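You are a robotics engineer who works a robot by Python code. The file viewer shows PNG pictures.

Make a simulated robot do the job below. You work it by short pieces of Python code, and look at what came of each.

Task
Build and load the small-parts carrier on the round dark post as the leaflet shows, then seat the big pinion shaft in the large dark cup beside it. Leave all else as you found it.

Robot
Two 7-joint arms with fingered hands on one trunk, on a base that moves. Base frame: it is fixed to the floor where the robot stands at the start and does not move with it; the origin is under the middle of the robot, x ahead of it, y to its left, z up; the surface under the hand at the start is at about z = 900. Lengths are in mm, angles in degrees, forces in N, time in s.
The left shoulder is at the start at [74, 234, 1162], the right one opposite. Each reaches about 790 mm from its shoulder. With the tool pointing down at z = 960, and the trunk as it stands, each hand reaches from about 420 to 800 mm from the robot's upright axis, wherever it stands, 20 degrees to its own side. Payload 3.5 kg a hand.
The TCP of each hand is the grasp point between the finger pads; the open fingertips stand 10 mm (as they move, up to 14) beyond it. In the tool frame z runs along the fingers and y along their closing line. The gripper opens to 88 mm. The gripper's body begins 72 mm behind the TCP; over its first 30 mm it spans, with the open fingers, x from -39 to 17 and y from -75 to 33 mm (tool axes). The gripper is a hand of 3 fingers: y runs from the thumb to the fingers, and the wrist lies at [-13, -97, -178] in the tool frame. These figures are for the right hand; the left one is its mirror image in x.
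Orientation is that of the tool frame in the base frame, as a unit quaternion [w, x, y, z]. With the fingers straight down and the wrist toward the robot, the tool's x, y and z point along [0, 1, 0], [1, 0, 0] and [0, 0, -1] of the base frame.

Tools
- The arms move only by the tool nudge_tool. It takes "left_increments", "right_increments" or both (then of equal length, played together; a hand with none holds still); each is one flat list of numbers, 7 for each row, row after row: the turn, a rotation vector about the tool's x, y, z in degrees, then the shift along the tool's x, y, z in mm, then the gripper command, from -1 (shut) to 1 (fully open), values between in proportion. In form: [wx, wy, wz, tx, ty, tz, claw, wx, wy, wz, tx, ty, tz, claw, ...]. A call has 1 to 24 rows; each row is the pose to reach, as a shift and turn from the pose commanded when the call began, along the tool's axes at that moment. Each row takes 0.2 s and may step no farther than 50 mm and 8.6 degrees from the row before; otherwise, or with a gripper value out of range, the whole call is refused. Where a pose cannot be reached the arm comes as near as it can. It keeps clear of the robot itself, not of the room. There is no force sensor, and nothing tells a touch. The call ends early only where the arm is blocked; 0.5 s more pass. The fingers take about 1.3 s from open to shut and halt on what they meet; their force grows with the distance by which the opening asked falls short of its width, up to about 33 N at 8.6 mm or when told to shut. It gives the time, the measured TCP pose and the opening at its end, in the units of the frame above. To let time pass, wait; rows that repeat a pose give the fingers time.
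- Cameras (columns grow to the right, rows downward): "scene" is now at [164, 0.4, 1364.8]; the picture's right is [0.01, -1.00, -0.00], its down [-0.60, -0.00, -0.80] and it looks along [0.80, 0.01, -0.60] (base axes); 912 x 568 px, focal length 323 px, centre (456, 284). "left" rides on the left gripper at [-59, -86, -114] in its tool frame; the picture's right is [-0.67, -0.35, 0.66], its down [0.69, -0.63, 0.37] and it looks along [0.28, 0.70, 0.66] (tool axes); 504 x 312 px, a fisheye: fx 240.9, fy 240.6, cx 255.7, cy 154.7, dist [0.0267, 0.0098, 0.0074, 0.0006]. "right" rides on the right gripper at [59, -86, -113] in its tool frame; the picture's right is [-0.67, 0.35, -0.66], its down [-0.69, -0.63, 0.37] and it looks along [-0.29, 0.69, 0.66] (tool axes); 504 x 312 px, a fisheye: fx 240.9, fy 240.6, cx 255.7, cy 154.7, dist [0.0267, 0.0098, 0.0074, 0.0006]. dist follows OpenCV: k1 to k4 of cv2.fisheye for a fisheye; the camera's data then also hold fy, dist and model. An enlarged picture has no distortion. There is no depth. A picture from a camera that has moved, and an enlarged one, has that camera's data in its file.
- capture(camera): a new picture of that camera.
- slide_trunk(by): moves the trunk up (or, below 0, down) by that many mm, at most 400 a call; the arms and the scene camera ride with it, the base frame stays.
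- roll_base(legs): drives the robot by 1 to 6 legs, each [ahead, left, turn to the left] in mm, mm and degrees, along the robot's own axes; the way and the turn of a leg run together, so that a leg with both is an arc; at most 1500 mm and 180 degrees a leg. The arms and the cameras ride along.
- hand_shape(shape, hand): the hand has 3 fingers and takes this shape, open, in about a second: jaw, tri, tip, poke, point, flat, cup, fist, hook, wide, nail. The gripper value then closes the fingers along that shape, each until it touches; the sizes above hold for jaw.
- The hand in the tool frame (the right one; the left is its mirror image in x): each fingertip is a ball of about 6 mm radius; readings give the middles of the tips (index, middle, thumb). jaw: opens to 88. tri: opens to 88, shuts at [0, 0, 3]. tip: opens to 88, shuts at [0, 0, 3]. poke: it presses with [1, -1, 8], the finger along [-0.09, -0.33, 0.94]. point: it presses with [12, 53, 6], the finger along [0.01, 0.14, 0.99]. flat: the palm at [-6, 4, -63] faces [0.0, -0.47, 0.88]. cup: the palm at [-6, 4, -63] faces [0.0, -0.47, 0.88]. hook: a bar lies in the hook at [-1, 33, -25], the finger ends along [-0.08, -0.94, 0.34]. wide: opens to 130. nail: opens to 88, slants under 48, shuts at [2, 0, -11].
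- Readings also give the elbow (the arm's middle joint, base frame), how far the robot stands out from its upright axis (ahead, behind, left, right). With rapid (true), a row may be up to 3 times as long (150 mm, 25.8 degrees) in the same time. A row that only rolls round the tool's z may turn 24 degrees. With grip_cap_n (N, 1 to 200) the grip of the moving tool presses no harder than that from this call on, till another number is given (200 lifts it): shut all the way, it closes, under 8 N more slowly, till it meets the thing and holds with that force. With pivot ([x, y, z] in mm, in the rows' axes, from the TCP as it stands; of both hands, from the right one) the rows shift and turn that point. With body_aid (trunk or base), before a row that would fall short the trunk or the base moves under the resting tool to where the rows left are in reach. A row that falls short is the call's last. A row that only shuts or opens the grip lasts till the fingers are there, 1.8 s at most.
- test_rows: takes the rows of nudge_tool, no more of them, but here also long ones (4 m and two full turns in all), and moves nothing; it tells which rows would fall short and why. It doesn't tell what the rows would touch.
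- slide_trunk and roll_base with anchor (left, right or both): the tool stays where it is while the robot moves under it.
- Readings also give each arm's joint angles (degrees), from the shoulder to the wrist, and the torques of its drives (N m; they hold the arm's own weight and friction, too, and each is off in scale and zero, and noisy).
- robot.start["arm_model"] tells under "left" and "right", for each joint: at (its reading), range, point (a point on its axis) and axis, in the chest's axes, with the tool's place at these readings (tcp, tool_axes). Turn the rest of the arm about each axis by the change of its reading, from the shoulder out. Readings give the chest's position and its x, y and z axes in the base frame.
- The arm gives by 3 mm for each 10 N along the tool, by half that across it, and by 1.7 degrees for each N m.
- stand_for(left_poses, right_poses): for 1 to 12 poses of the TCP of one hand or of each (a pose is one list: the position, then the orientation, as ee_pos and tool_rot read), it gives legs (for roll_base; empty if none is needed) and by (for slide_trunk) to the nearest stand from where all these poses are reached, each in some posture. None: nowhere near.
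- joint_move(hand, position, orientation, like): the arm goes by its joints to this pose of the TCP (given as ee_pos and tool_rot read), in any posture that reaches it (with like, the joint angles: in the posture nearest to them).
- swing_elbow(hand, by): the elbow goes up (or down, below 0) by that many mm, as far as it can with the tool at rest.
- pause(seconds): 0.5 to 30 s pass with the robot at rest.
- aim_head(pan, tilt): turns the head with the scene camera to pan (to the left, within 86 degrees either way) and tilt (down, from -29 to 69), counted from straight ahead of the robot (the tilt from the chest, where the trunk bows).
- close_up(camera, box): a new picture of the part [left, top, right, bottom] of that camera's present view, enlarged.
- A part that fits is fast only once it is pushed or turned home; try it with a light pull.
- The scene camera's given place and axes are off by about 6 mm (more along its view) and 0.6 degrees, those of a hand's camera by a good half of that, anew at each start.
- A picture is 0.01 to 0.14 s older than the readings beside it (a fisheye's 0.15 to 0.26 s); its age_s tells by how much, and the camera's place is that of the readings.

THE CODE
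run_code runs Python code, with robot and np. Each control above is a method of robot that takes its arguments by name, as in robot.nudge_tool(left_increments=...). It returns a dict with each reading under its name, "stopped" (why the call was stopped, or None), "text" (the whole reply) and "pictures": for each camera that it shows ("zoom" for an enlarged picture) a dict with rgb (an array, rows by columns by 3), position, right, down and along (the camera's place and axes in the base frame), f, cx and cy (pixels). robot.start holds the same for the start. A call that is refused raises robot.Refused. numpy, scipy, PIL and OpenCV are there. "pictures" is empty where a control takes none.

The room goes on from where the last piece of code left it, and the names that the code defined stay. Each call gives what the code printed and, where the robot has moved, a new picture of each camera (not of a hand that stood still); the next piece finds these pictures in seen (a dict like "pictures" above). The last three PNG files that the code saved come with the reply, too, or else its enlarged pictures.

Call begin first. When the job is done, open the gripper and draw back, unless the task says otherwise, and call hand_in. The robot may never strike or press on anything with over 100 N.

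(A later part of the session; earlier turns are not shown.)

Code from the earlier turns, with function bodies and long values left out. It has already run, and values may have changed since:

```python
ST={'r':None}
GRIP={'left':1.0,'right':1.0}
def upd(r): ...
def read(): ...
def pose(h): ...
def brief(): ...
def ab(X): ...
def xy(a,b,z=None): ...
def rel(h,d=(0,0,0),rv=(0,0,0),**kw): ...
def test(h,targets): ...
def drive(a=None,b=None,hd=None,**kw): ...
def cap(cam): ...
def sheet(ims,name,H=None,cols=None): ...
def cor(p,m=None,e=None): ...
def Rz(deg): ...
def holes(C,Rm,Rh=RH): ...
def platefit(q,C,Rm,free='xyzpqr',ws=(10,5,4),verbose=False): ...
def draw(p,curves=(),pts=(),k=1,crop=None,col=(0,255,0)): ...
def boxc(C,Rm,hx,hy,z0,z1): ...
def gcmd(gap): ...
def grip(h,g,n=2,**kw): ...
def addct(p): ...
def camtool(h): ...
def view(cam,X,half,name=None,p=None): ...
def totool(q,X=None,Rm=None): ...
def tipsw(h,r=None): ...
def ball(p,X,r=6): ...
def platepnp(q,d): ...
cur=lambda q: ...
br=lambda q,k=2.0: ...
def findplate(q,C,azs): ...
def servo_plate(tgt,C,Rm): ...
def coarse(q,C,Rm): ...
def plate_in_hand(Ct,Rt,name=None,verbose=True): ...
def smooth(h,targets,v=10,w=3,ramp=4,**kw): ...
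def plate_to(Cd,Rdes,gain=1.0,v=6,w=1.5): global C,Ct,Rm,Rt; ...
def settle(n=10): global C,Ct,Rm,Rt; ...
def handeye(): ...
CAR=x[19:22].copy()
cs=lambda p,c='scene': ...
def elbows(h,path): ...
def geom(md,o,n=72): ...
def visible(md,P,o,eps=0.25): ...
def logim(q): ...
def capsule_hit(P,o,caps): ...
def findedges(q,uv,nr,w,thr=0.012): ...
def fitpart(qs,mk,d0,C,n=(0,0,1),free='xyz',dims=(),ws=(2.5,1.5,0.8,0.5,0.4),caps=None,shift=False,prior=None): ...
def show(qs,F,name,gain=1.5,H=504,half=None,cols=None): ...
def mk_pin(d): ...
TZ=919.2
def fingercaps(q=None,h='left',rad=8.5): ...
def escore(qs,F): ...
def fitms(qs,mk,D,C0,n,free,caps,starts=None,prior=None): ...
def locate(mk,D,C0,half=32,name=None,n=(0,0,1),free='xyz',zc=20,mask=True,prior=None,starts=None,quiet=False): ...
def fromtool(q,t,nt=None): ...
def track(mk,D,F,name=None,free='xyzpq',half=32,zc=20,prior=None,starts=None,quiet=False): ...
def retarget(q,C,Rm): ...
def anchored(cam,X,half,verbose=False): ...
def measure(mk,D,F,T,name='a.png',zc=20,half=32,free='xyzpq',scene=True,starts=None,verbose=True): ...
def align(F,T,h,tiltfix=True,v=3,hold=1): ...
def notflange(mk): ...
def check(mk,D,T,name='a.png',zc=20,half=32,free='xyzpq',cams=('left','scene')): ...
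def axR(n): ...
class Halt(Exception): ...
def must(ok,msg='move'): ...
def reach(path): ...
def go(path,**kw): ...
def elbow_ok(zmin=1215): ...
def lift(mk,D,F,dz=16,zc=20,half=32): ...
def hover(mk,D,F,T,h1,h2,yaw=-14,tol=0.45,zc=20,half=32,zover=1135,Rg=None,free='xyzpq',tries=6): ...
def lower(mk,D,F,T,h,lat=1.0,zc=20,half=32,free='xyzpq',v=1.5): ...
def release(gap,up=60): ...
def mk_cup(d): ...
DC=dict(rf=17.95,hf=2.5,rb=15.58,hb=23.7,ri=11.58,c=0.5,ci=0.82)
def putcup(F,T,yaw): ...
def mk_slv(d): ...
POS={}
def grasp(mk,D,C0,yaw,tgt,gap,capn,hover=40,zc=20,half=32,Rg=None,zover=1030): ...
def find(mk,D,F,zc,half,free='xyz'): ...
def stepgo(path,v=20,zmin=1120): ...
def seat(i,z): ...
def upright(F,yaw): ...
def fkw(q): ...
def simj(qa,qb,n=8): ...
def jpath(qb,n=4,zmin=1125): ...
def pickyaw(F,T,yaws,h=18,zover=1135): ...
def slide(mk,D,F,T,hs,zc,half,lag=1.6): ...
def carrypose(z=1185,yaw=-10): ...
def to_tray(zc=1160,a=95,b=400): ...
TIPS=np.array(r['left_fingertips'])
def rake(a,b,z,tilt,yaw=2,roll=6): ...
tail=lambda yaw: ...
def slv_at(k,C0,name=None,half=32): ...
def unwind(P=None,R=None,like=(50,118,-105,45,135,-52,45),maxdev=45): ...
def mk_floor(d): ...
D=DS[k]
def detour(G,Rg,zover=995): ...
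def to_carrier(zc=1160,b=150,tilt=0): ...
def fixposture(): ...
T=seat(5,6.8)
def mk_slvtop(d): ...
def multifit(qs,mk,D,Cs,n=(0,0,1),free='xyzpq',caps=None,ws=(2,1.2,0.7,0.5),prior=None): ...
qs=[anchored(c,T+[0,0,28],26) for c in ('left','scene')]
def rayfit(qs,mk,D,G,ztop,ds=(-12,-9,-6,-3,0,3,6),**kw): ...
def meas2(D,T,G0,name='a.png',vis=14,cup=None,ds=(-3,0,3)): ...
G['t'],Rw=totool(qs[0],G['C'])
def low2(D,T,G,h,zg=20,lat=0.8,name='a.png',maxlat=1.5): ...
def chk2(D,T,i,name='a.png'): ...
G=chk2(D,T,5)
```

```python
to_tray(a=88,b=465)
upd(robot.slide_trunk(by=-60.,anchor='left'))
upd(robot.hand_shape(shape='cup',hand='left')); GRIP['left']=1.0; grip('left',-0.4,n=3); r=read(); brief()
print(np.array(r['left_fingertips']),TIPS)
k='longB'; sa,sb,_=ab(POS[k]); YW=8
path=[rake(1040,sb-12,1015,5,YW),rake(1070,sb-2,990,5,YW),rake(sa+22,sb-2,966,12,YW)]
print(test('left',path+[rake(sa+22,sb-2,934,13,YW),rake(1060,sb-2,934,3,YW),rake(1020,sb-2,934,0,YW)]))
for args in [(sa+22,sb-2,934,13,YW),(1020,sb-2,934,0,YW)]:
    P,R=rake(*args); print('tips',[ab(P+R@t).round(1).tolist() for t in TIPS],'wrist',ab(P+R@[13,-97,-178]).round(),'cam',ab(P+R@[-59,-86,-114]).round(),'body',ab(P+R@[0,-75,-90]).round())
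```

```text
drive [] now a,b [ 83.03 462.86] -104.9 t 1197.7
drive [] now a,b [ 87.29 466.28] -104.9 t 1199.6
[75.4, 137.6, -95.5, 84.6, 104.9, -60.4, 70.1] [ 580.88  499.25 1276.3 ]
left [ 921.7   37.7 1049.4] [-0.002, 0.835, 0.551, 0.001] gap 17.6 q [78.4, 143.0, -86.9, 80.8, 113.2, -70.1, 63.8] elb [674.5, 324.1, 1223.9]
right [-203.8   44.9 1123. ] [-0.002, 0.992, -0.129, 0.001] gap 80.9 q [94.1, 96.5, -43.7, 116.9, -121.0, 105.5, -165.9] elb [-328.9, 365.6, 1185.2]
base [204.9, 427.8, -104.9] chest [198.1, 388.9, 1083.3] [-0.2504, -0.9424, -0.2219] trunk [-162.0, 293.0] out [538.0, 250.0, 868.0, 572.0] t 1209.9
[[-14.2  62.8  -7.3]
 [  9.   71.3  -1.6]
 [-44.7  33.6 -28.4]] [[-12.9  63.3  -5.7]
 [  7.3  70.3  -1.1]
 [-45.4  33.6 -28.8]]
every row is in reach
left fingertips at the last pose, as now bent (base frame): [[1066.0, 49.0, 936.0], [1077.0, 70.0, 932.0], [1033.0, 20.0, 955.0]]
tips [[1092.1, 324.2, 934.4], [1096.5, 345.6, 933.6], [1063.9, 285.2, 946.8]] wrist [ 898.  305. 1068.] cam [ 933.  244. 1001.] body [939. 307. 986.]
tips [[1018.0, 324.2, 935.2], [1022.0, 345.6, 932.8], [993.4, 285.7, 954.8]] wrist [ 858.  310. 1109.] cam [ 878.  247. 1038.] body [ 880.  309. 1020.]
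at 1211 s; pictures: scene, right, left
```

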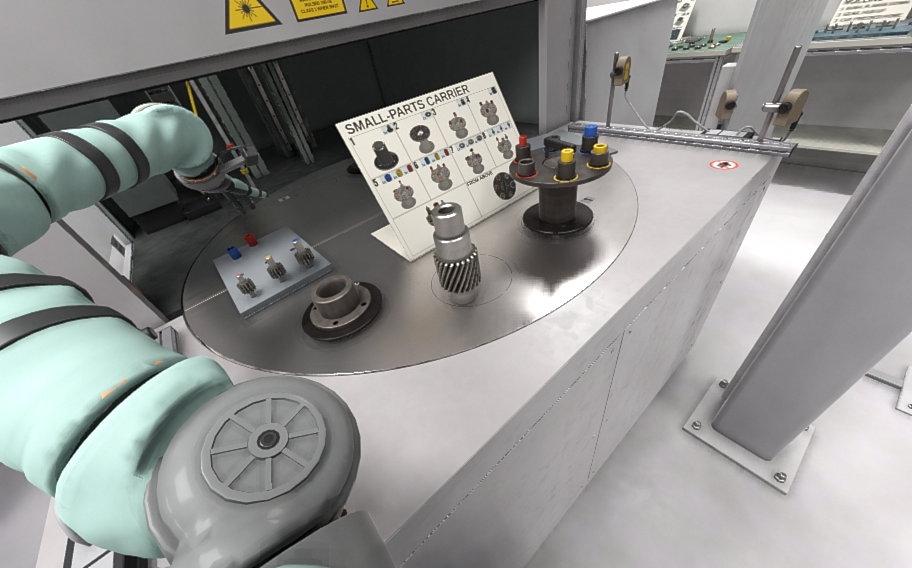

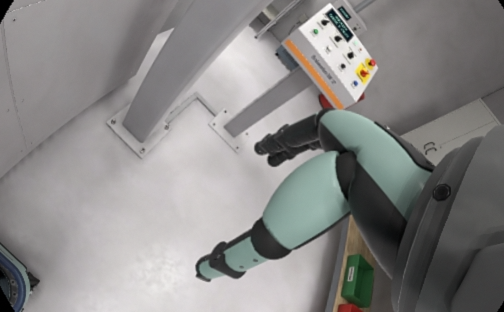

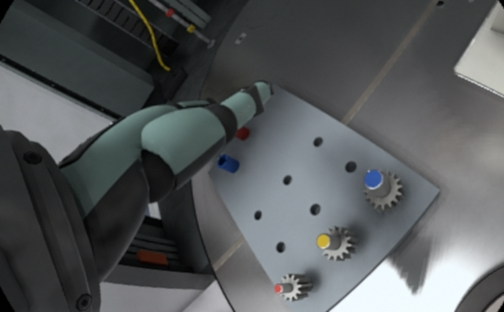

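```python
ZS={}
ZS['pin_l1']=[cor(view('left',xy(*p,960),45)) for p in [(860.1,221.7),(858.1,283.8),(856.5,346.1)]]
ZS['pin_s1']=[cor(view('scene',xy(*p,955),55)) for p in [(860.1,221.7),(858.1,283.8),(856.5,346.1)]]
ZS['cup_s1']=cor(view('scene',xy(665,227,935),85)); ZS['shaft_s1']=cor(view('scene',xy(527,54,990),115))
sheet([br(q,1.4) for q in ZS['pin_l1']],'c.png',cols=3)
robot.aim_head(pan=75,tilt=20)
stepgo(path,v=14,zmin=1050); read()
print([ab(t).round(1).tolist() for t in tipsw('left')])
POS[k]=slv_at(k,POS[k],'a.png'); qb=cor(view('scene',POS[k]+[0,0,40],70)); sheet([br(qb,1.5)],'b.png')
```

```text
[ 973.  319. 1004.] elbow [ 604.  420. 1202.] [75.0, 127.6, -100.4, 55.7, 110.6, -62.9, 66.7]
[1005.  328.  983.] elbow [ 617.  381. 1174.] [79.2, 117.9, -117.0, 38.1, 125.6, -56.5, 53.1]
[1029.  330.  948.] elbow [ 623.  357. 1158.] [72.8, 111.6, -130.7, 37.0, 133.0, -39.0, 52.7]
[[1091.1, 323.3, 967.2], [1096.7, 348.0, 965.8], [1063.6, 286.6, 978.4]]
longB [1070.74  337.34  919.2 ] [(229, 245)] tips [[1091.1, 323.3, 967.2], [1096.7, 348.0, 965.8]]
at 1233 s; pictures: scene, left, c.png, a.png, b.png
```

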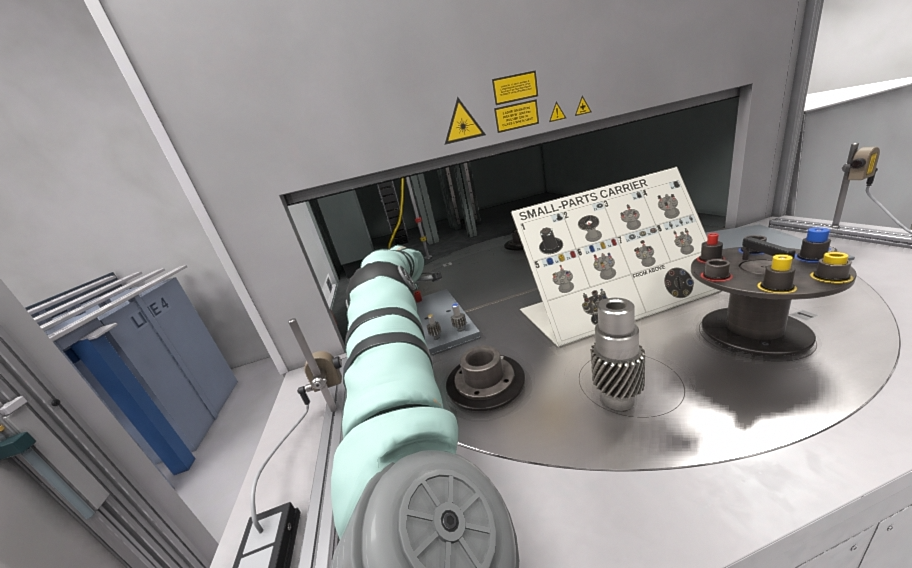

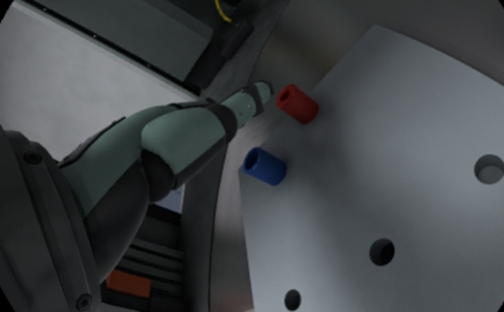

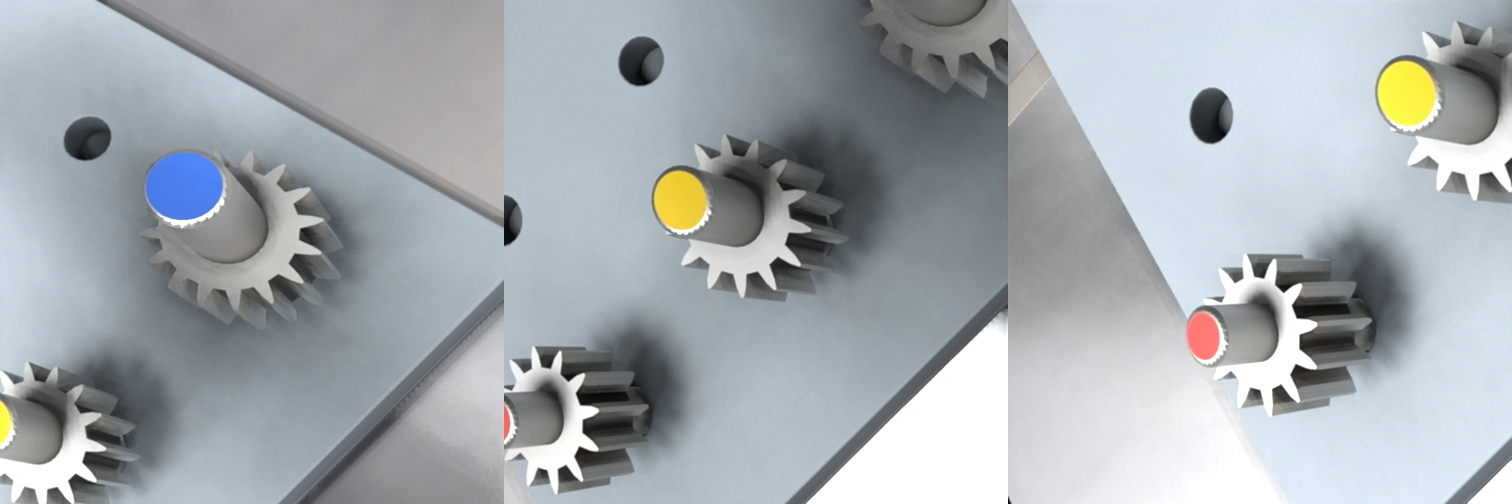

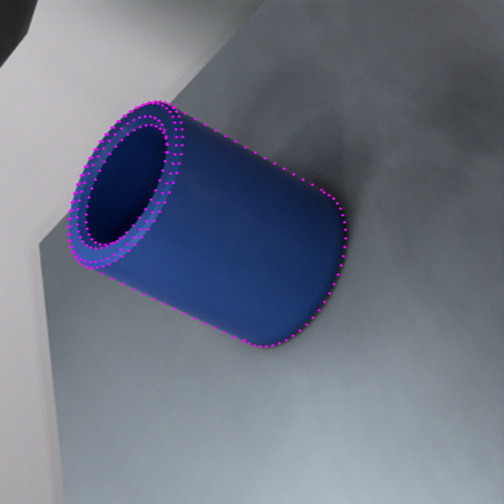

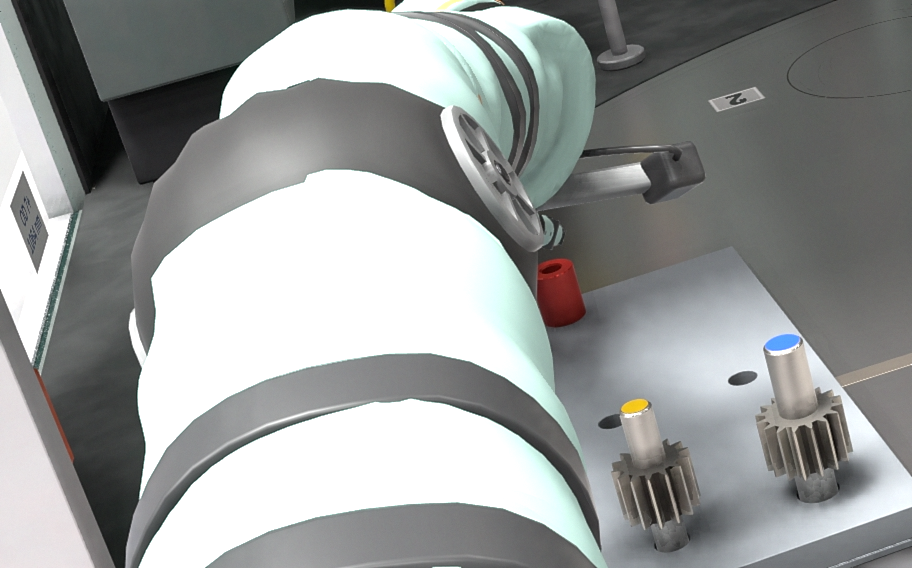

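```python
TIPS=np.array(ST['r']['left_fingertips']); MID=TIPS[:2].mean(0); print(TIPS)
sa,sb,_=ab(POS[k]); bm=sb-2.7
for tl in (4,6,8,10,12):
    if reach([rake(sa+25,bm,962,tl,YW),rake(sa+25,bm,933,tl+1,YW),rake(1060,bm,933,0,YW),rake(1020,bm,933,0,YW)]): break
print(tl)
stepgo([rake(sa+25,bm,962,tl,YW),rake(sa+25,bm,945,tl+0.5,YW)],v=5,zmin=1050); read(); C=slv_at(k,POS[k])
stepgo([rake(sa+25,bm,933,tl+1,YW)],v=4,zmin=1050); read(); C=slv_at(k,POS[k],'a.png')
stepgo([rake(sa+5,bm,933,max(tl-4,0),YW)],v=3,zmin=1050); read(); C=slv_at(k,xy(sa-10,sb,TZ),'b.png')
```

```text
[[-14.2  62.8  -7.3]
 [  9.   71.3  -1.6]
 [-44.7  33.6 -28.4]]
left hand would fall short: row 2 (row 2: joint 5 at its end (1 is at the shoulder); short by 9.0 mm and 0.0 degrees; another posture of the arm reaches the last pose; with body_aid the robot looks for a place from which the rows are in reach)
6
[1028.  333.  949.] elbow [ 629.  337. 1087.] [22.8, 98.8, -74.2, 7.6, 152.1, -61.3, 38.3]
[1031.  325.  934.] elbow [ 630.  338. 1076.] [22.8, 97.4, -74.7, 8.7, 150.6, -58.0, 38.7]
longB [1072.5   337.83  919.2 ] [(227, 244)] tips [[1094.4, 318.3, 947.0], [1100.0, 342.9, 944.7]]
[1030.  330.  920.] elbow [ 631.  353. 1109.] [15.9, 103.2, -76.4, 23.3, 150.7, -48.7, 43.6]
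longB [1071.01  337.06  919.2 ] [(112, 228)] tips [[1092.8, 323.7, 934.1], [1098.2, 348.4, 931.8]]
[1009.  328.  926.] elbow [ 625.  355. 1134.] [13.3, 108.4, -76.5, 30.7, 156.7, -51.3, 42.4]
longB [1056.94  332.32  919.2 ] [(94, 245)] tips [[1073.3, 322.3, 934.1], [1078.5, 347.0, 931.3]]
at 1252 s; pictures: scene, left, a.png, b.png
```

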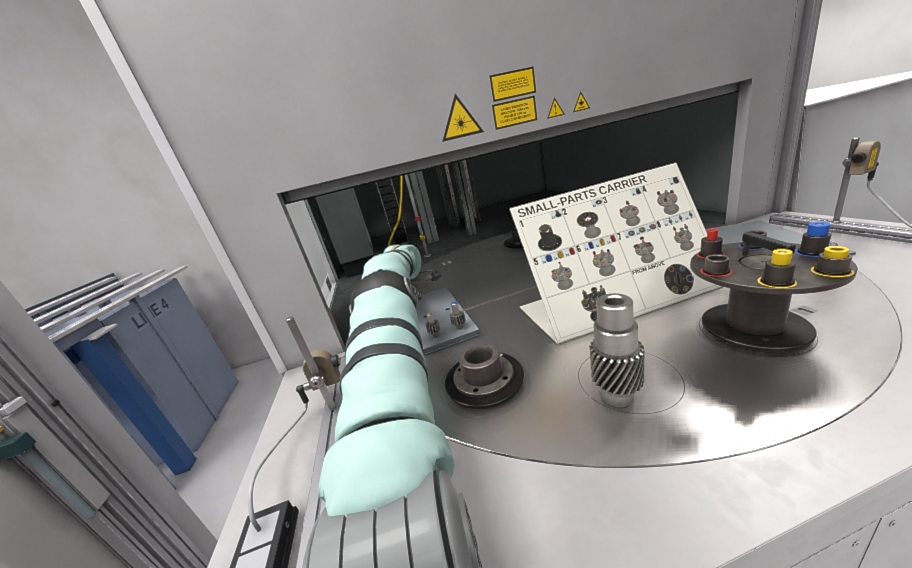

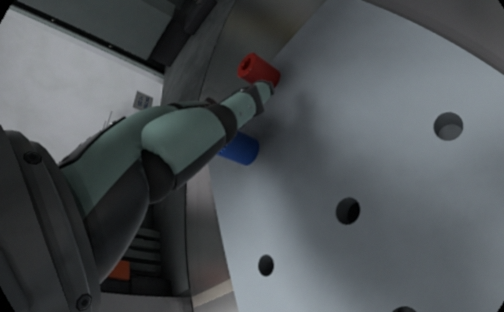

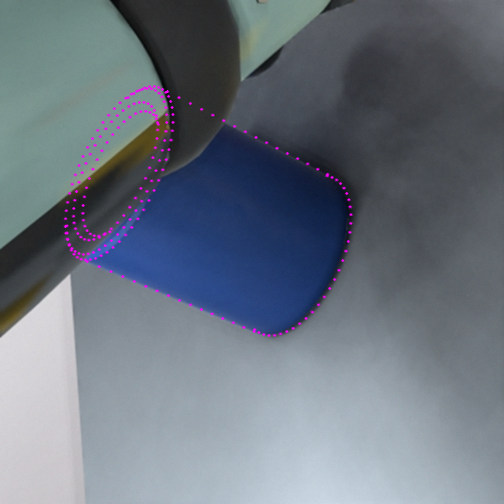

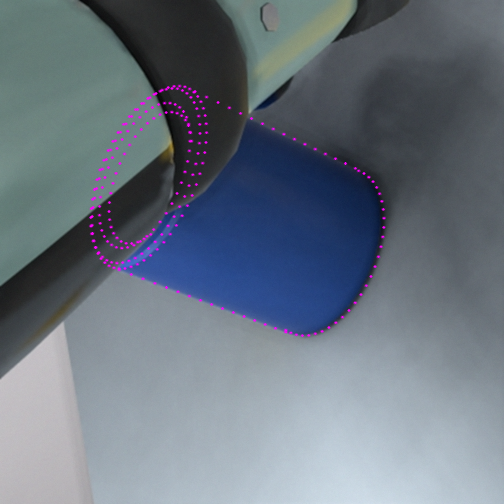

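```python
for at in (1058,1040,1024):
    stepgo([rake(at,bm,933,0,YW)],v=3.5,zmin=1050); read(); t=np.mean([ab(x) for x in tipsw('left')[:2]],0)
    C=slv_at(k,xy(t[0]-19,ab(C)[1],TZ),'a.png'); must(abs(ab(C)[1]-t[1])<7,'slipping off')
```

```text
[991. 327. 929.] elbow [ 618.  359. 1168.] [11.7, 114.2, -78.8, 40.8, 160.3, -48.2, 42.3]
longB [1040.5   333.51  919.2 ] [(110, 252)] tips [[1055.1, 320.9, 934.2], [1060.2, 345.5, 931.0]]
[973. 329. 929.] elbow [ 604.  361. 1193.] [18.6, 120.5, -85.2, 53.3, 153.7, -41.8, 46.2]
longB [1020.19  332.51  919.2 ] [(108, 251)] tips [[1036.9, 323.0, 934.6], [1042.1, 347.6, 931.3]]
[958. 328. 930.] elbow [ 598.  367. 1208.] [22.8, 124.2, -87.4, 60.4, 147.1, -39.5, 50.9]
longB [1007.35  332.59  919.2 ] [(111, 251)] tips [[1022.4, 321.9, 935.3], [1027.6, 346.5, 932.0]]
at 1269 s; pictures: scene, left, a.png
```

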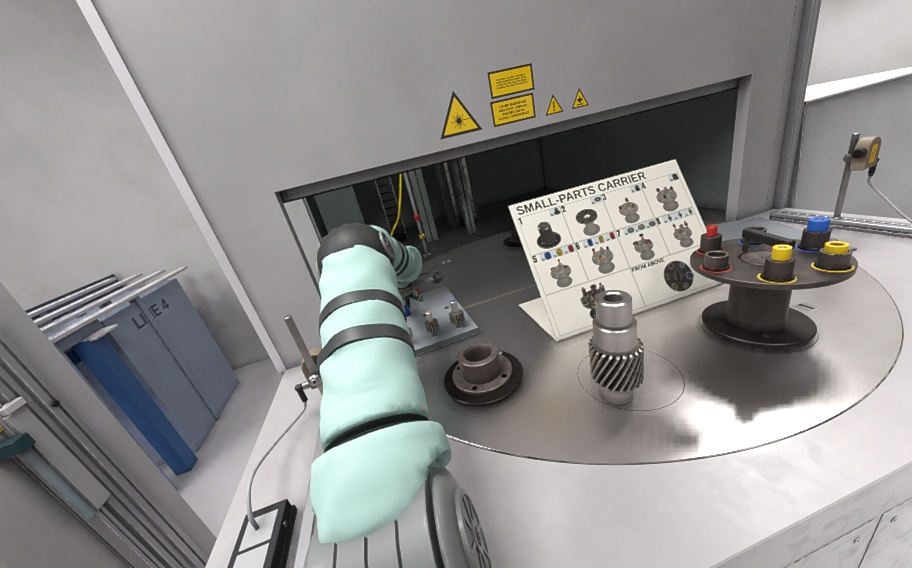

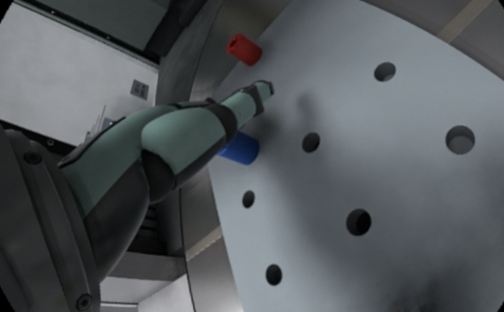

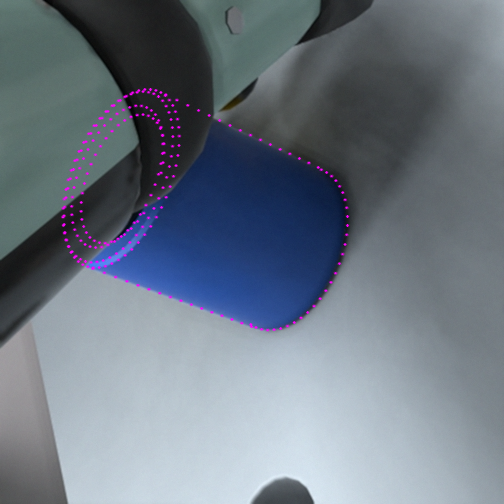

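```python
stepgo([rake(1011,bm,933,0,YW)],v=3.5,zmin=1050)
stepgo([rake(1018,bm+1,934,0,YW),rake(1020,bm+1,985,0,YW)],v=8,zmin=1050); read()
POS['longB']=slv_at('longB',xy(994,332.5,TZ),'a.png')
stepgo([rake(1020,bm-10,1020,0,YW)],v=12,zmin=1050)
drive(88,420,-105); read()
k='longR'; POS[k]=slv_at(k,POS[k],'b.png'); sa,sb,_=ab(POS[k]); bm=sb-1
for tl in (10,12,14,16,18,20):
    t=test('left',[rake(1085,bm,990,5,YW),rake(sa+23,bm,964,tl,YW),rake(sa+23,bm,933,tl+1.5,YW),rake(1080,bm,933,5,YW),rake(1020,bm,933,0,YW)]).split('\n')[0]; print(tl,t[:150])
    P,R=rake(sa+23,bm,933,tl+1.5,YW);print('tips',[ab(P+R@t).round(1).tolist() for t in TIPS],'wrist',ab(P+R@[13,-97,-178]).round(),'cam',ab(P+R@[-59,-86,-114]).round(),'body',ab(P+R@[0,-75,-90]).round())
```

```text
[942. 329. 929.] elbow [ 588.  366. 1224.] [21.2, 127.3, -86.6, 66.4, 144.7, -37.3, 53.5]
[952. 329. 929.] elbow [ 591.  368. 1213.] [22.5, 125.3, -87.1, 62.5, 146.4, -39.5, 52.0]
[955. 329. 981.] elbow [ 586.  378. 1230.] [28.5, 128.5, -87.3, 58.8, 147.0, -48.6, 51.2]
longB [992.13 334.06 919.2 ] [(240, 254)] tips [[1019.2, 323.4, 987.0], [1024.4, 348.0, 983.8]]
[ 952.  320. 1017.] elbow [ 581.  389. 1232.] [34.6, 130.1, -84.5, 56.0, 142.8, -57.4, 54.5]
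drive [] now a,b [ 90.57 418.5 ] -104.8 t 1282.5
longR [1101.95  289.49  919.2 ] [(157, 224)] tips [[1015.3, 267.6, 1023.5], [1020.4, 292.2, 1020.3]]
10 left hand would fall short: row 2, 3 (row 2: joint 5 at its end (1 is at the shoulder); short by 45.0 mm and 5.0 degrees; another posture of the arm r
tips [[1122.2, 276.1, 933.7], [1127.8, 300.8, 932.3], [1094.8, 239.5, 945.4]] wrist [ 932.  259. 1071.] cam [ 965.  198. 1003.] body [971. 260. 988.]
12 left hand would fall short: row 2, 3 (row 2: the arm is stretched; short by 45.0 mm and 6.0 degrees; another posture of the arm reaches the last pose;
tips [[1122.1, 276.1, 933.6], [1127.8, 300.8, 932.4], [1094.4, 239.4, 944.1]] wrist [ 927.  258. 1064.] cam [963. 198. 997.] body [969. 260. 983.]
14 left hand would fall short: row 2, 3 (row 2: the arm is stretched; short by 38.0 mm and 7.0 degrees; another posture of the arm reaches the last pose;
tips [[1122.1, 276.1, 933.4], [1127.8, 300.8, 932.6], [1094.1, 239.3, 942.8]] wrist [ 923.  257. 1057.] cam [961. 197. 991.] body [968. 260. 977.]
16 left hand would fall short: row 2 (row 2: the arm is stretched; short by 20.0 mm and 4.0 degrees; another posture of the arm reaches the last pose; wi
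tips [[1122.1, 276.1, 933.3], [1127.8, 300.8, 932.7], [1093.8, 239.3, 941.5]] wrist [ 919.  257. 1050.] cam [959. 197. 985.] body [966. 260. 972.]
18 every row is in reach
tips [[1122.1, 276.1, 933.1], [1127.8, 300.8, 932.9], [1093.5, 239.3, 940.1]] wrist [ 915.  256. 1042.] cam [957. 197. 979.] body [965. 260. 966.]
20 every row is in reach
tips [[1122.1, 276.1, 933.0], [1127.8, 300.8, 933.0], [1093.3, 239.2, 938.8]] wrist [ 911.  256. 1035.] cam [956. 197. 973.] body [964. 259. 960.]
at 1288 s; pictures: scene, right, left, a.png, b.png
```

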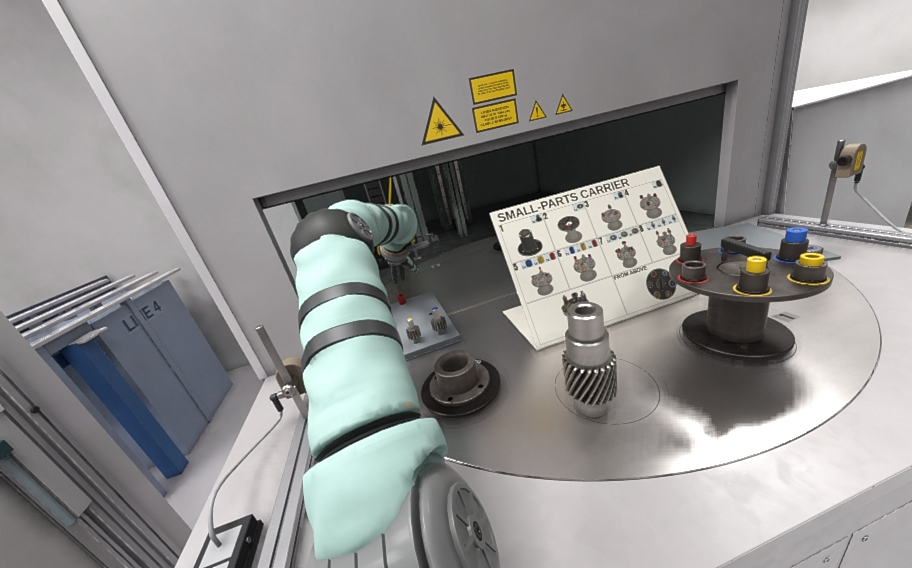

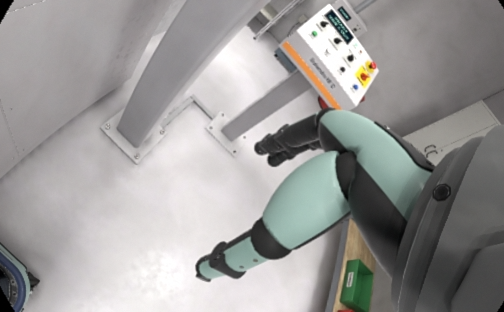

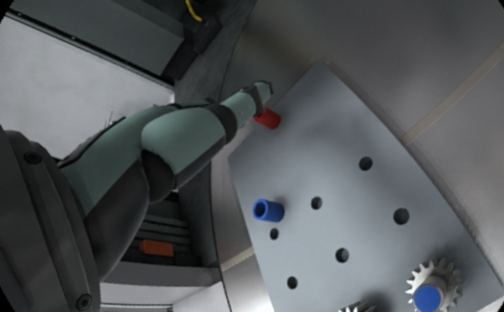

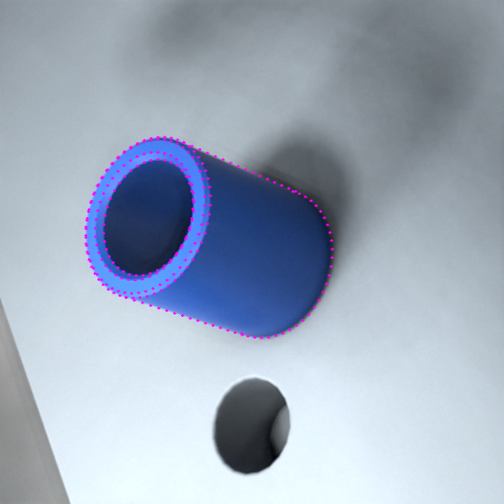

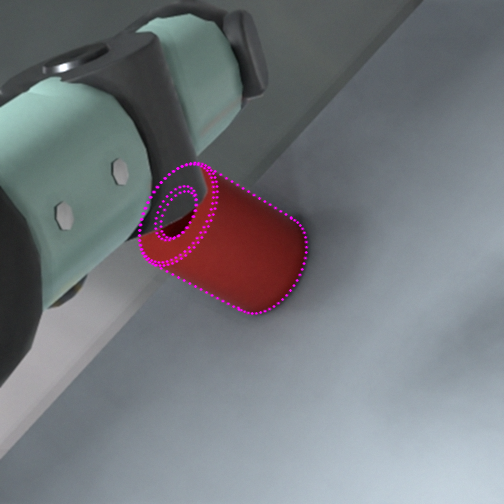

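```python
for yw in (8,3):
  for da,tl in ((20,14),(20,15.5),(20,17),(22,17)):
    t=test('left',[rake(1085,bm,985,8,yw),rake(sa+da,bm,960,tl,yw),rake(sa+da,bm,937,tl+0.5,yw),rake(1080,bm,934,6,yw),rake(1020,bm,933,0,yw)]).split('\n')[0]; 
    P,R=rake(sa+da,bm,937,tl+0.5,yw);print(yw,da,tl,t[:110],'wrist',ab(P+R@[13,-97,-178]).round())
```

```text
8 20 14 left hand would fall short: row 2, 3 (row 2: the arm is stretched; short by 18.0 mm and 2.0 degrees; another p wrist [ 922.  258. 1065.]
8 20 15.5 left hand would fall short: row 2 (row 2: the arm is stretched; short by 8.0 mm and 1.0 degrees; another postu wrist [ 919.  257. 1059.]
8 20 17 every row is in reach wrist [ 916.  257. 1054.]
8 22 17 left hand would fall short: row 2 (row 2: the arm is stretched; short by 6.0 mm and 1.0 degrees; another postu wrist [ 918.  257. 1054.]
3 20 14 left hand would fall short: row 2 (row 2: joint 5 at its end (1 is at the shoulder); short by 7.0 mm and 1.0 d wrist [ 920.  275. 1065.]
3 20 15.5 every row is in reach wrist [ 917.  275. 1059.]
3 20 17 every row is in reach wrist [ 914.  275. 1054.]
3 22 17 every row is in reach wrist [ 916.  275. 1054.]
at 1293 s; pictures: scene
```

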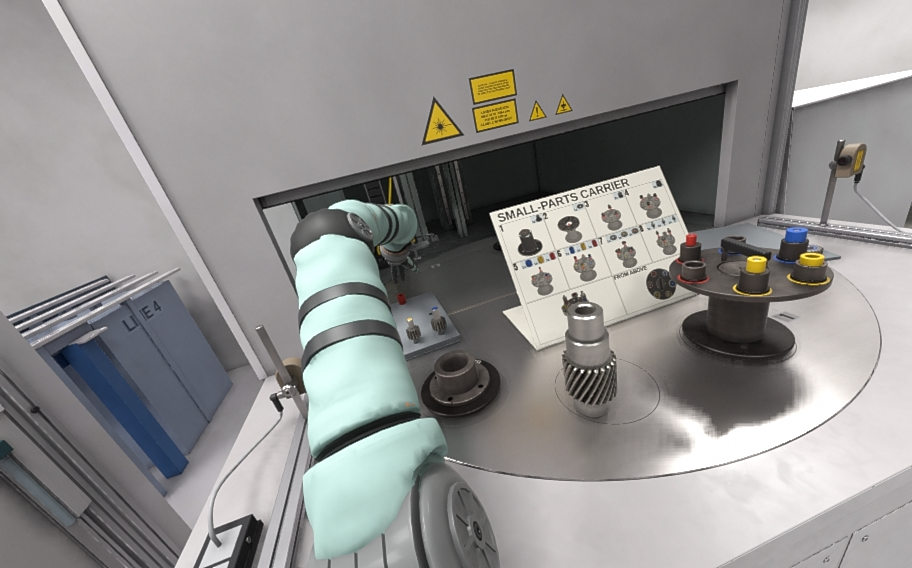

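```python
YW=5
path=[rake(1085,bm,985,8,YW),rake(sa+21,bm,961,17,YW)]
must(reach(path+[rake(sa+21,bm,937,17.5,YW),rake(1080,bm,934,6,YW),rake(1020,bm,933,0,YW)]))
stepgo(path,v=10,zmin=1040); read(); C=slv_at(k,POS[k],'a.png')
qb=cor(view('scene',xy(900,270,1000),120)); sheet([br(qb,1.2)],'b.png')
```

```text
[1021.  284.  971.] elbow [ 616.  317. 1169.] [37.8, 115.4, -97.7, 37.6, 148.9, -44.3, 41.3]
[1057.  287.  936.] elbow [ 629.  304. 1113.] [31.3, 104.2, -102.9, 26.1, 153.3, -32.9, 39.5]
longR [1101.17  288.81  919.2 ] [(194, 202)] tips [[1117.0, 277.5, 960.4], [1124.0, 301.9, 959.8]]
at 1303 s; pictures: scene, left, a.png, b.png
```

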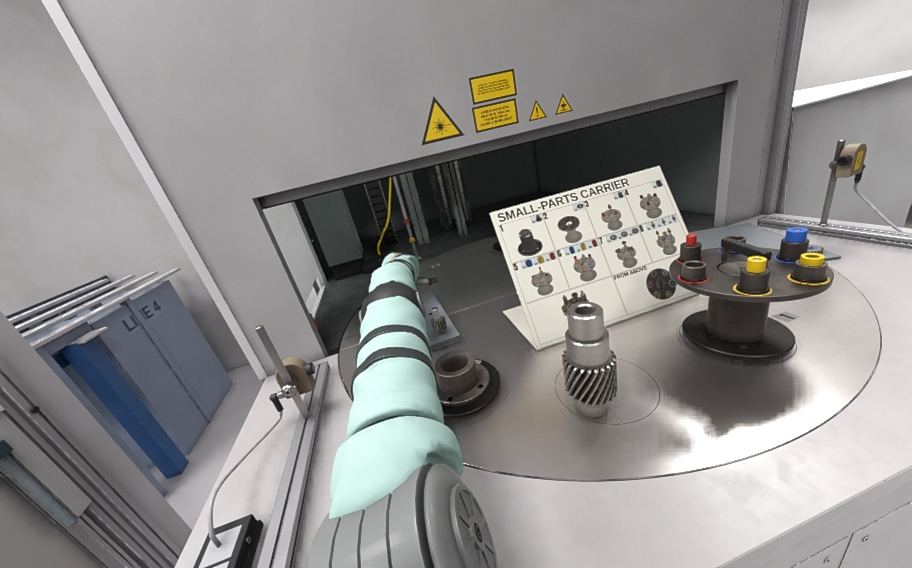

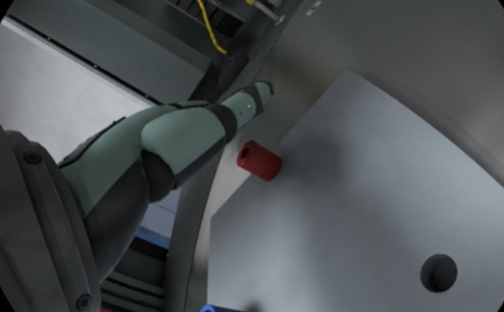

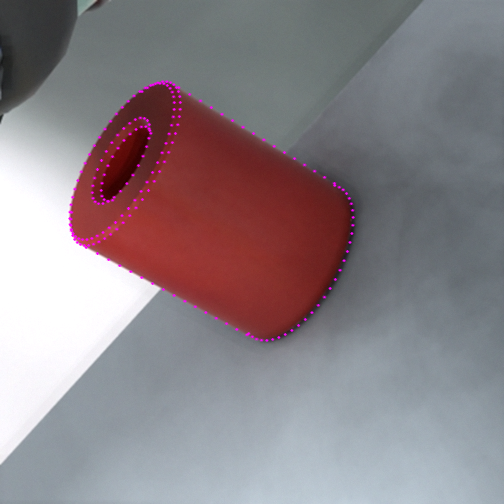

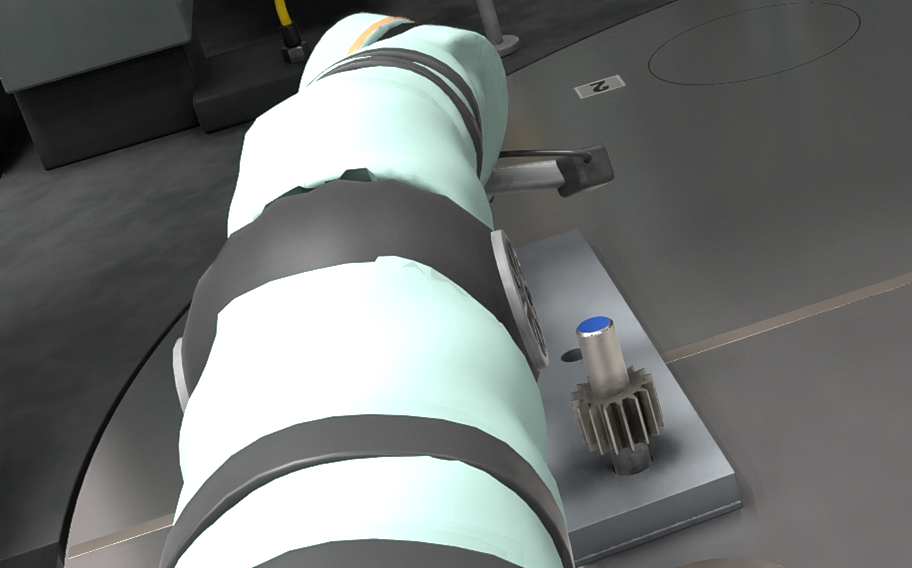

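```python
bm=sb-2.5
stepgo([rake(sa+24,bm,956,17.5,YW),rake(sa+24.5,bm,947,17.5,YW)],v=3,zmin=1040); read(); C=slv_at(k,POS[k])
stepgo([rake(sa+24,bm,938,17.5,YW)],v=3,zmin=1040); read(); C=slv_at(k,POS[k],'a.png')
stepgo([rake(sa+8,bm,936,13,YW)],v=3,zmin=1040); read(); C=slv_at(k,xy(sa-12,sb,TZ),'b.png')
```

```text
[1063.  283.  933.] elbow [ 630.  301. 1083.] [26.9, 98.2, -100.5, 14.8, 160.5, -37.7, 36.0]
!! ['left hand out of reach, approached as far as the arm can: row 4 (row 4: the arm is stretched; short by 3.0 mm and 0.0 degrees)']
Traceback (most recent call last):
  File "code131", line 3, in <module>
    stepgo([rake(sa+24,bm,956,17.5,YW),rake(sa+24.5,bm,947,17.5,YW)],v=3,zmin=1040); read(); C=slv_at(k,POS[k])
    ~~~~~~^^^^^^^^^^^^^^^^^^^^^^^^^^^^^^^^^^^^^^^^^^^^^^^^^^^^^^^^^^^^^^^^^^^^^^^^^
  File "code90", line 4, in stepgo
    go(tg,v=v); e=ab(ST['r']['left_elbow']); print(ab(pose('left')[0]).round(),'elbow',e.round(),ST['r']['left_joint angles'])
    ~~^^^^^^^^
  File "code72", line 13, in go
    must(reach(path),'out of reach'); must(move('left',path,**kw))
                                      ~~~~^^^^^^^^^^^^^^^^^^^^^^^^
  File "code72", line 7, in must
    if not ok: raise Halt(msg)
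               ^^^^^^^^^^^^^^^
Halt: move
at 1309 s; pictures: scene, left
```

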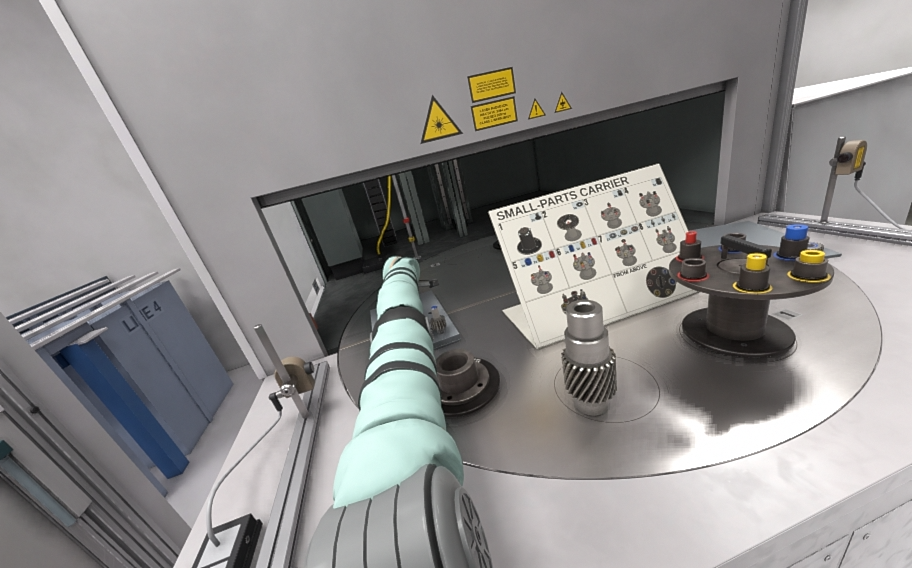

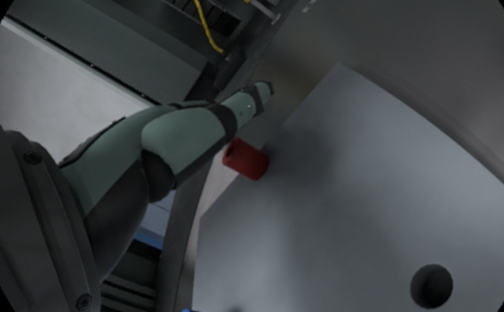

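```python
read(); brief(); C=slv_at(k,POS[k],'a.png'); P,R=pose('left'); print('wrist',ab(P+R@[13,-97,-178]).round(),ab(ST['r']['left_elbow']))
```

```text
left [1100.6    0.2  924.3] [0.081, 0.752, 0.641, 0.135] gap 17.7 q [23.9, 95.8, -98.3, 10.7, 164.0, -39.4, 34.3] elb [686.4, 125.9, 1066.2]
right [-214.7   -0.5 1123. ] [-0.002, 0.992, -0.129, 0.001] gap 80.9 q [97.2, 96.9, -44.5, 116.4, -120.7, 107.2, -167.0] elb [-343.5, 317.7, 1177.3]
base [195.9, 381.1, -104.8] chest [186.2, 338.4, 1073.4] [-0.2497, -0.9394, -0.2347] trunk [-158.0, 296.0] out [538.0, 252.0, 1047.0, 571.0] t 1311.2
longR [1100.96  288.23  919.2 ] [(193, 201)] tips [[1122.4, 275.3, 948.3], [1129.4, 299.7, 947.7]]
wrist [ 919.  267. 1066.] [ 630.43  299.26 1066.2 ]
at 1312 s; pictures: scene, a.png
```

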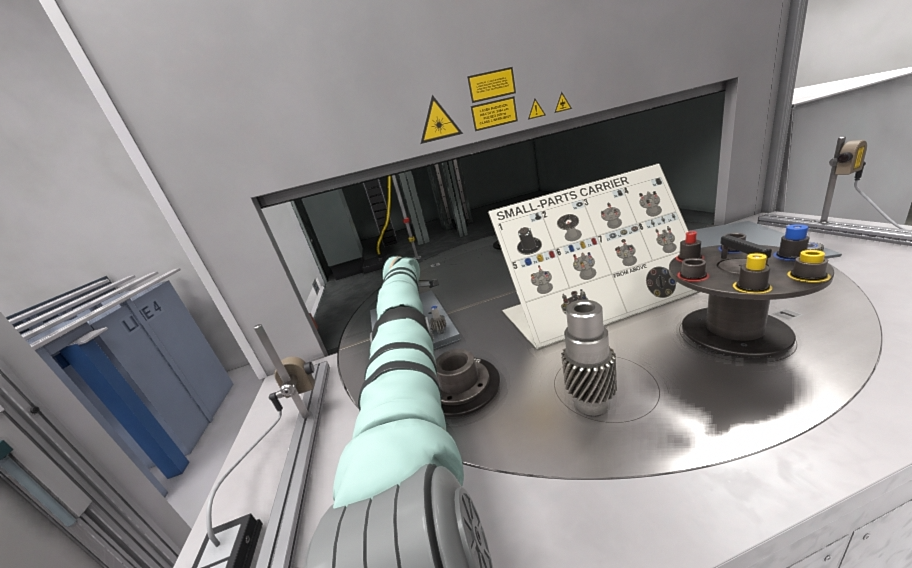

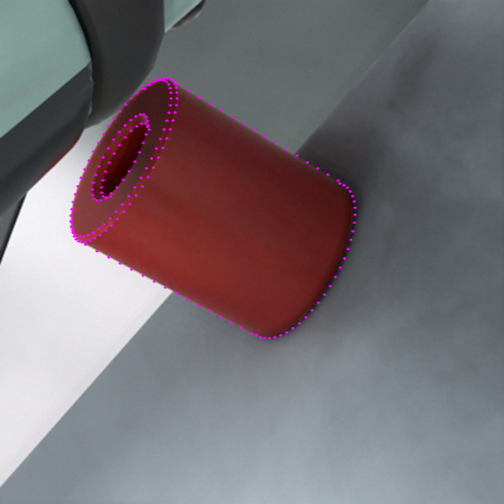

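```python
stepgo([rake(sa+21.5,bm+1,939,17.5,YW)],v=3,zmin=1040); read(); C=slv_at(k,POS[k],'a.png')
stepgo([rake(sa+8,bm+1,937,13,YW)],v=3,zmin=1040); read(); C=slv_at(k,xy(sa-12,sb,TZ),'b.png')
```

```text
[1060.  284.  916.] elbow [ 631.  298. 1093.] [29.7, 100.3, -104.0, 22.6, 154.4, -31.8, 40.9]
longR [1102.83  288.88  919.2 ] [(106, 194)] tips [[1119.6, 274.6, 940.7], [1126.4, 299.0, 940.1]]
[1044.  286.  919.] elbow [ 630.  302. 1120.] [31.4, 104.8, -102.9, 29.3, 154.5, -33.8, 39.1]
longR [1091.2  289.1  919.2] [(79, 201)] tips [[1105.2, 275.8, 938.7], [1112.1, 300.1, 937.6]]
at 1323 s; pictures: scene, left, a.png, b.png
```

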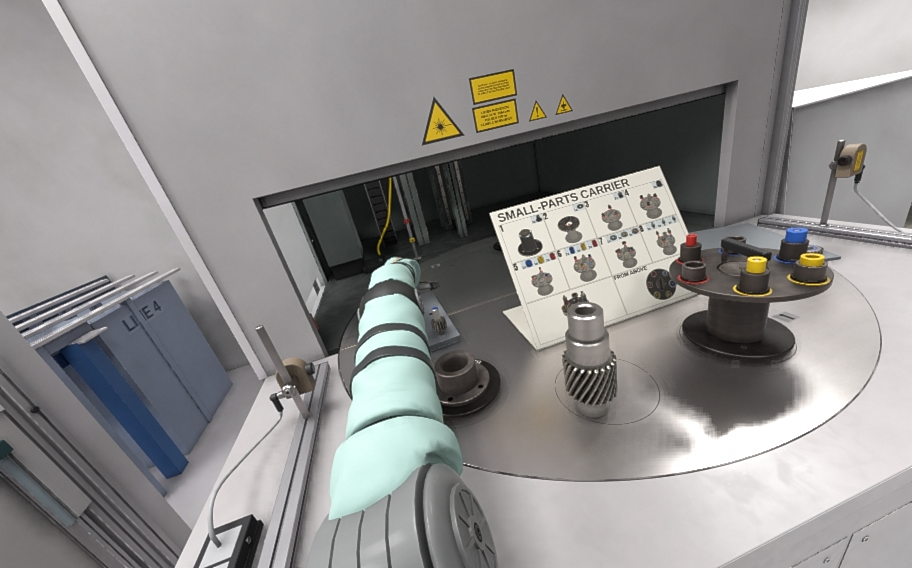

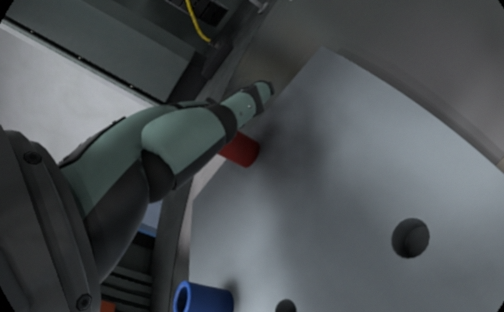

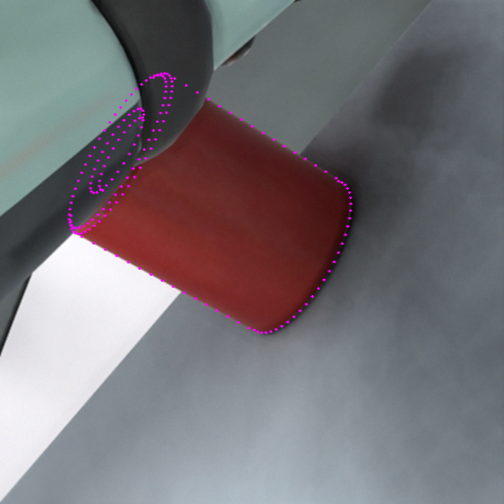

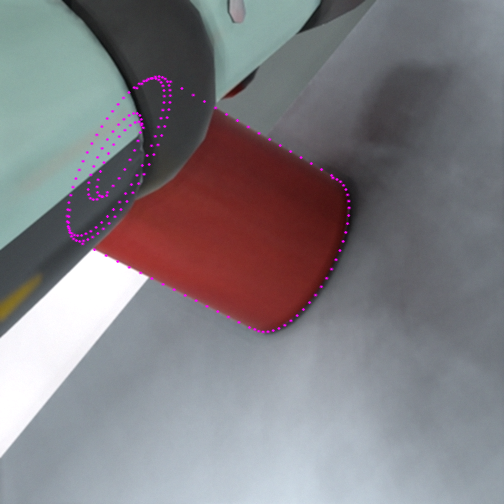

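```python
for at,z,tl,db in ((1092,934,7,1),(1072,933,2,0),(1052,933,0,-2),(1033,933,0,-4),(1016,933,0,-6)):
    stepgo([rake(at,bm+db,z,tl,YW+(3 if tl<5 else 1))],v=3.5,zmin=1050); read(); t=np.mean([ab(x) for x in tipsw('left')[:2]],0)
    C=slv_at(k,xy(t[0]-18,t[1]-1,TZ),'a.png'); must(abs(ab(C)[1]-t[1])<7,'slipping off')
stepgo([rake(1023,bm-5,934,0,8),rake(1025,bm-5,985,0,8)],v=8,zmin=1050); read()
POS['longR']=slv_at('longR',C,'a.png'); POS['longB']=slv_at('longB',POS['longB'],'b.png')
stepgo([rake(1040,bm-20,1020,0,8)],v=12,zmin=1050)
grip('left',1.0); upd(robot.hand_shape(shape='jaw',hand='left')); GRIP['left']=1.0
upd(robot.slide_trunk(by=60.,anchor='left')); brief()
```

```text
[1028.  286.  921.] elbow [ 628.  301. 1124.] [31.7, 106.7, -100.7, 29.7, 159.9, -42.6, 37.2]
longR [1074.04  288.    919.2 ] [(86, 205)] tips [[1090.9, 277.7, 934.2], [1097.2, 302.1, 932.0]]
[1004.  281.  926.] elbow [ 620.  310. 1147.] [35.3, 110.9, -98.3, 35.4, 155.0, -48.5, 42.8]
longR [1053.7   287.25  919.2 ] [(90, 221)] tips [[1068.5, 275.1, 934.1], [1073.8, 299.7, 931.1]]
[987. 278. 930.] elbow [ 615.  316. 1172.] [36.2, 115.9, -95.1, 44.1, 148.8, -49.4, 47.6]
longR [1034.88  281.67  919.2 ] [(95, 222)] tips [[1051.6, 272.0, 934.8], [1056.7, 296.7, 931.6]]
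[965. 276. 929.] elbow [ 604.  331. 1200.] [33.9, 122.1, -92.2, 57.1, 140.8, -43.9, 54.4]
longR [1013.88  280.9   919.2 ] [(96, 222)] tips [[1028.9, 270.3, 934.8], [1034.0, 294.9, 931.5]]
[949. 274. 930.] elbow [ 599.  333. 1215.] [31.9, 125.3, -90.2, 63.8, 136.6, -41.7, 58.7]
longR [997.65 279.17 919.2 ] [(85, 222)] tips [[1013.6, 268.4, 935.5], [1018.7, 293.0, 932.2]]
[957. 276. 929.] elbow [ 596.  327. 1208.] [32.3, 123.7, -90.4, 60.6, 137.9, -43.5, 57.9]
[958. 275. 982.] elbow [ 592.  336. 1224.] [34.6, 127.3, -88.0, 57.3, 141.1, -51.5, 54.6]
longR [997.35 279.08 919.2 ] [(209, 224)] tips [[1022.0, 269.5, 987.9], [1027.1, 294.2, 984.8]]
longB [990.9  334.11 919.2 ] [(239, 254)] tips [[1022.0, 269.5, 987.9], [1027.1, 294.2, 984.8]]
[ 972.  260. 1014.] elbow [ 604.  327. 1203.] [36.4, 122.7, -81.9, 43.2, 143.5, -63.7, 52.3]
left [1006.7   -0.7 1014.7] [-0.037, 0.748, 0.662, 0.038] gap 82.5 q [32.1, 116.6, -80.0, 47.5, 132.5, -57.6, 60.5] elb [680.8, 171.6, 1246.6]
right [-215.    -1.7 1182.3] [-0.004, 0.992, -0.128, 0.001] gap 80.9 q [92.0, 91.7, -46.7, 112.5, -123.1, 105.4, -167.5] elb [-337.6, 326.7, 1241.2]
base [195.9, 381.1, -104.8] chest [193.0, 362.0, 1140.6] [-0.2538, -0.9554, -0.1511] trunk [-219.0, 236.0] out [539.0, 252.0, 945.0, 565.0] t 1366.8
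at 1367 s; pictures: scene, right, left, a.png, b.png
```

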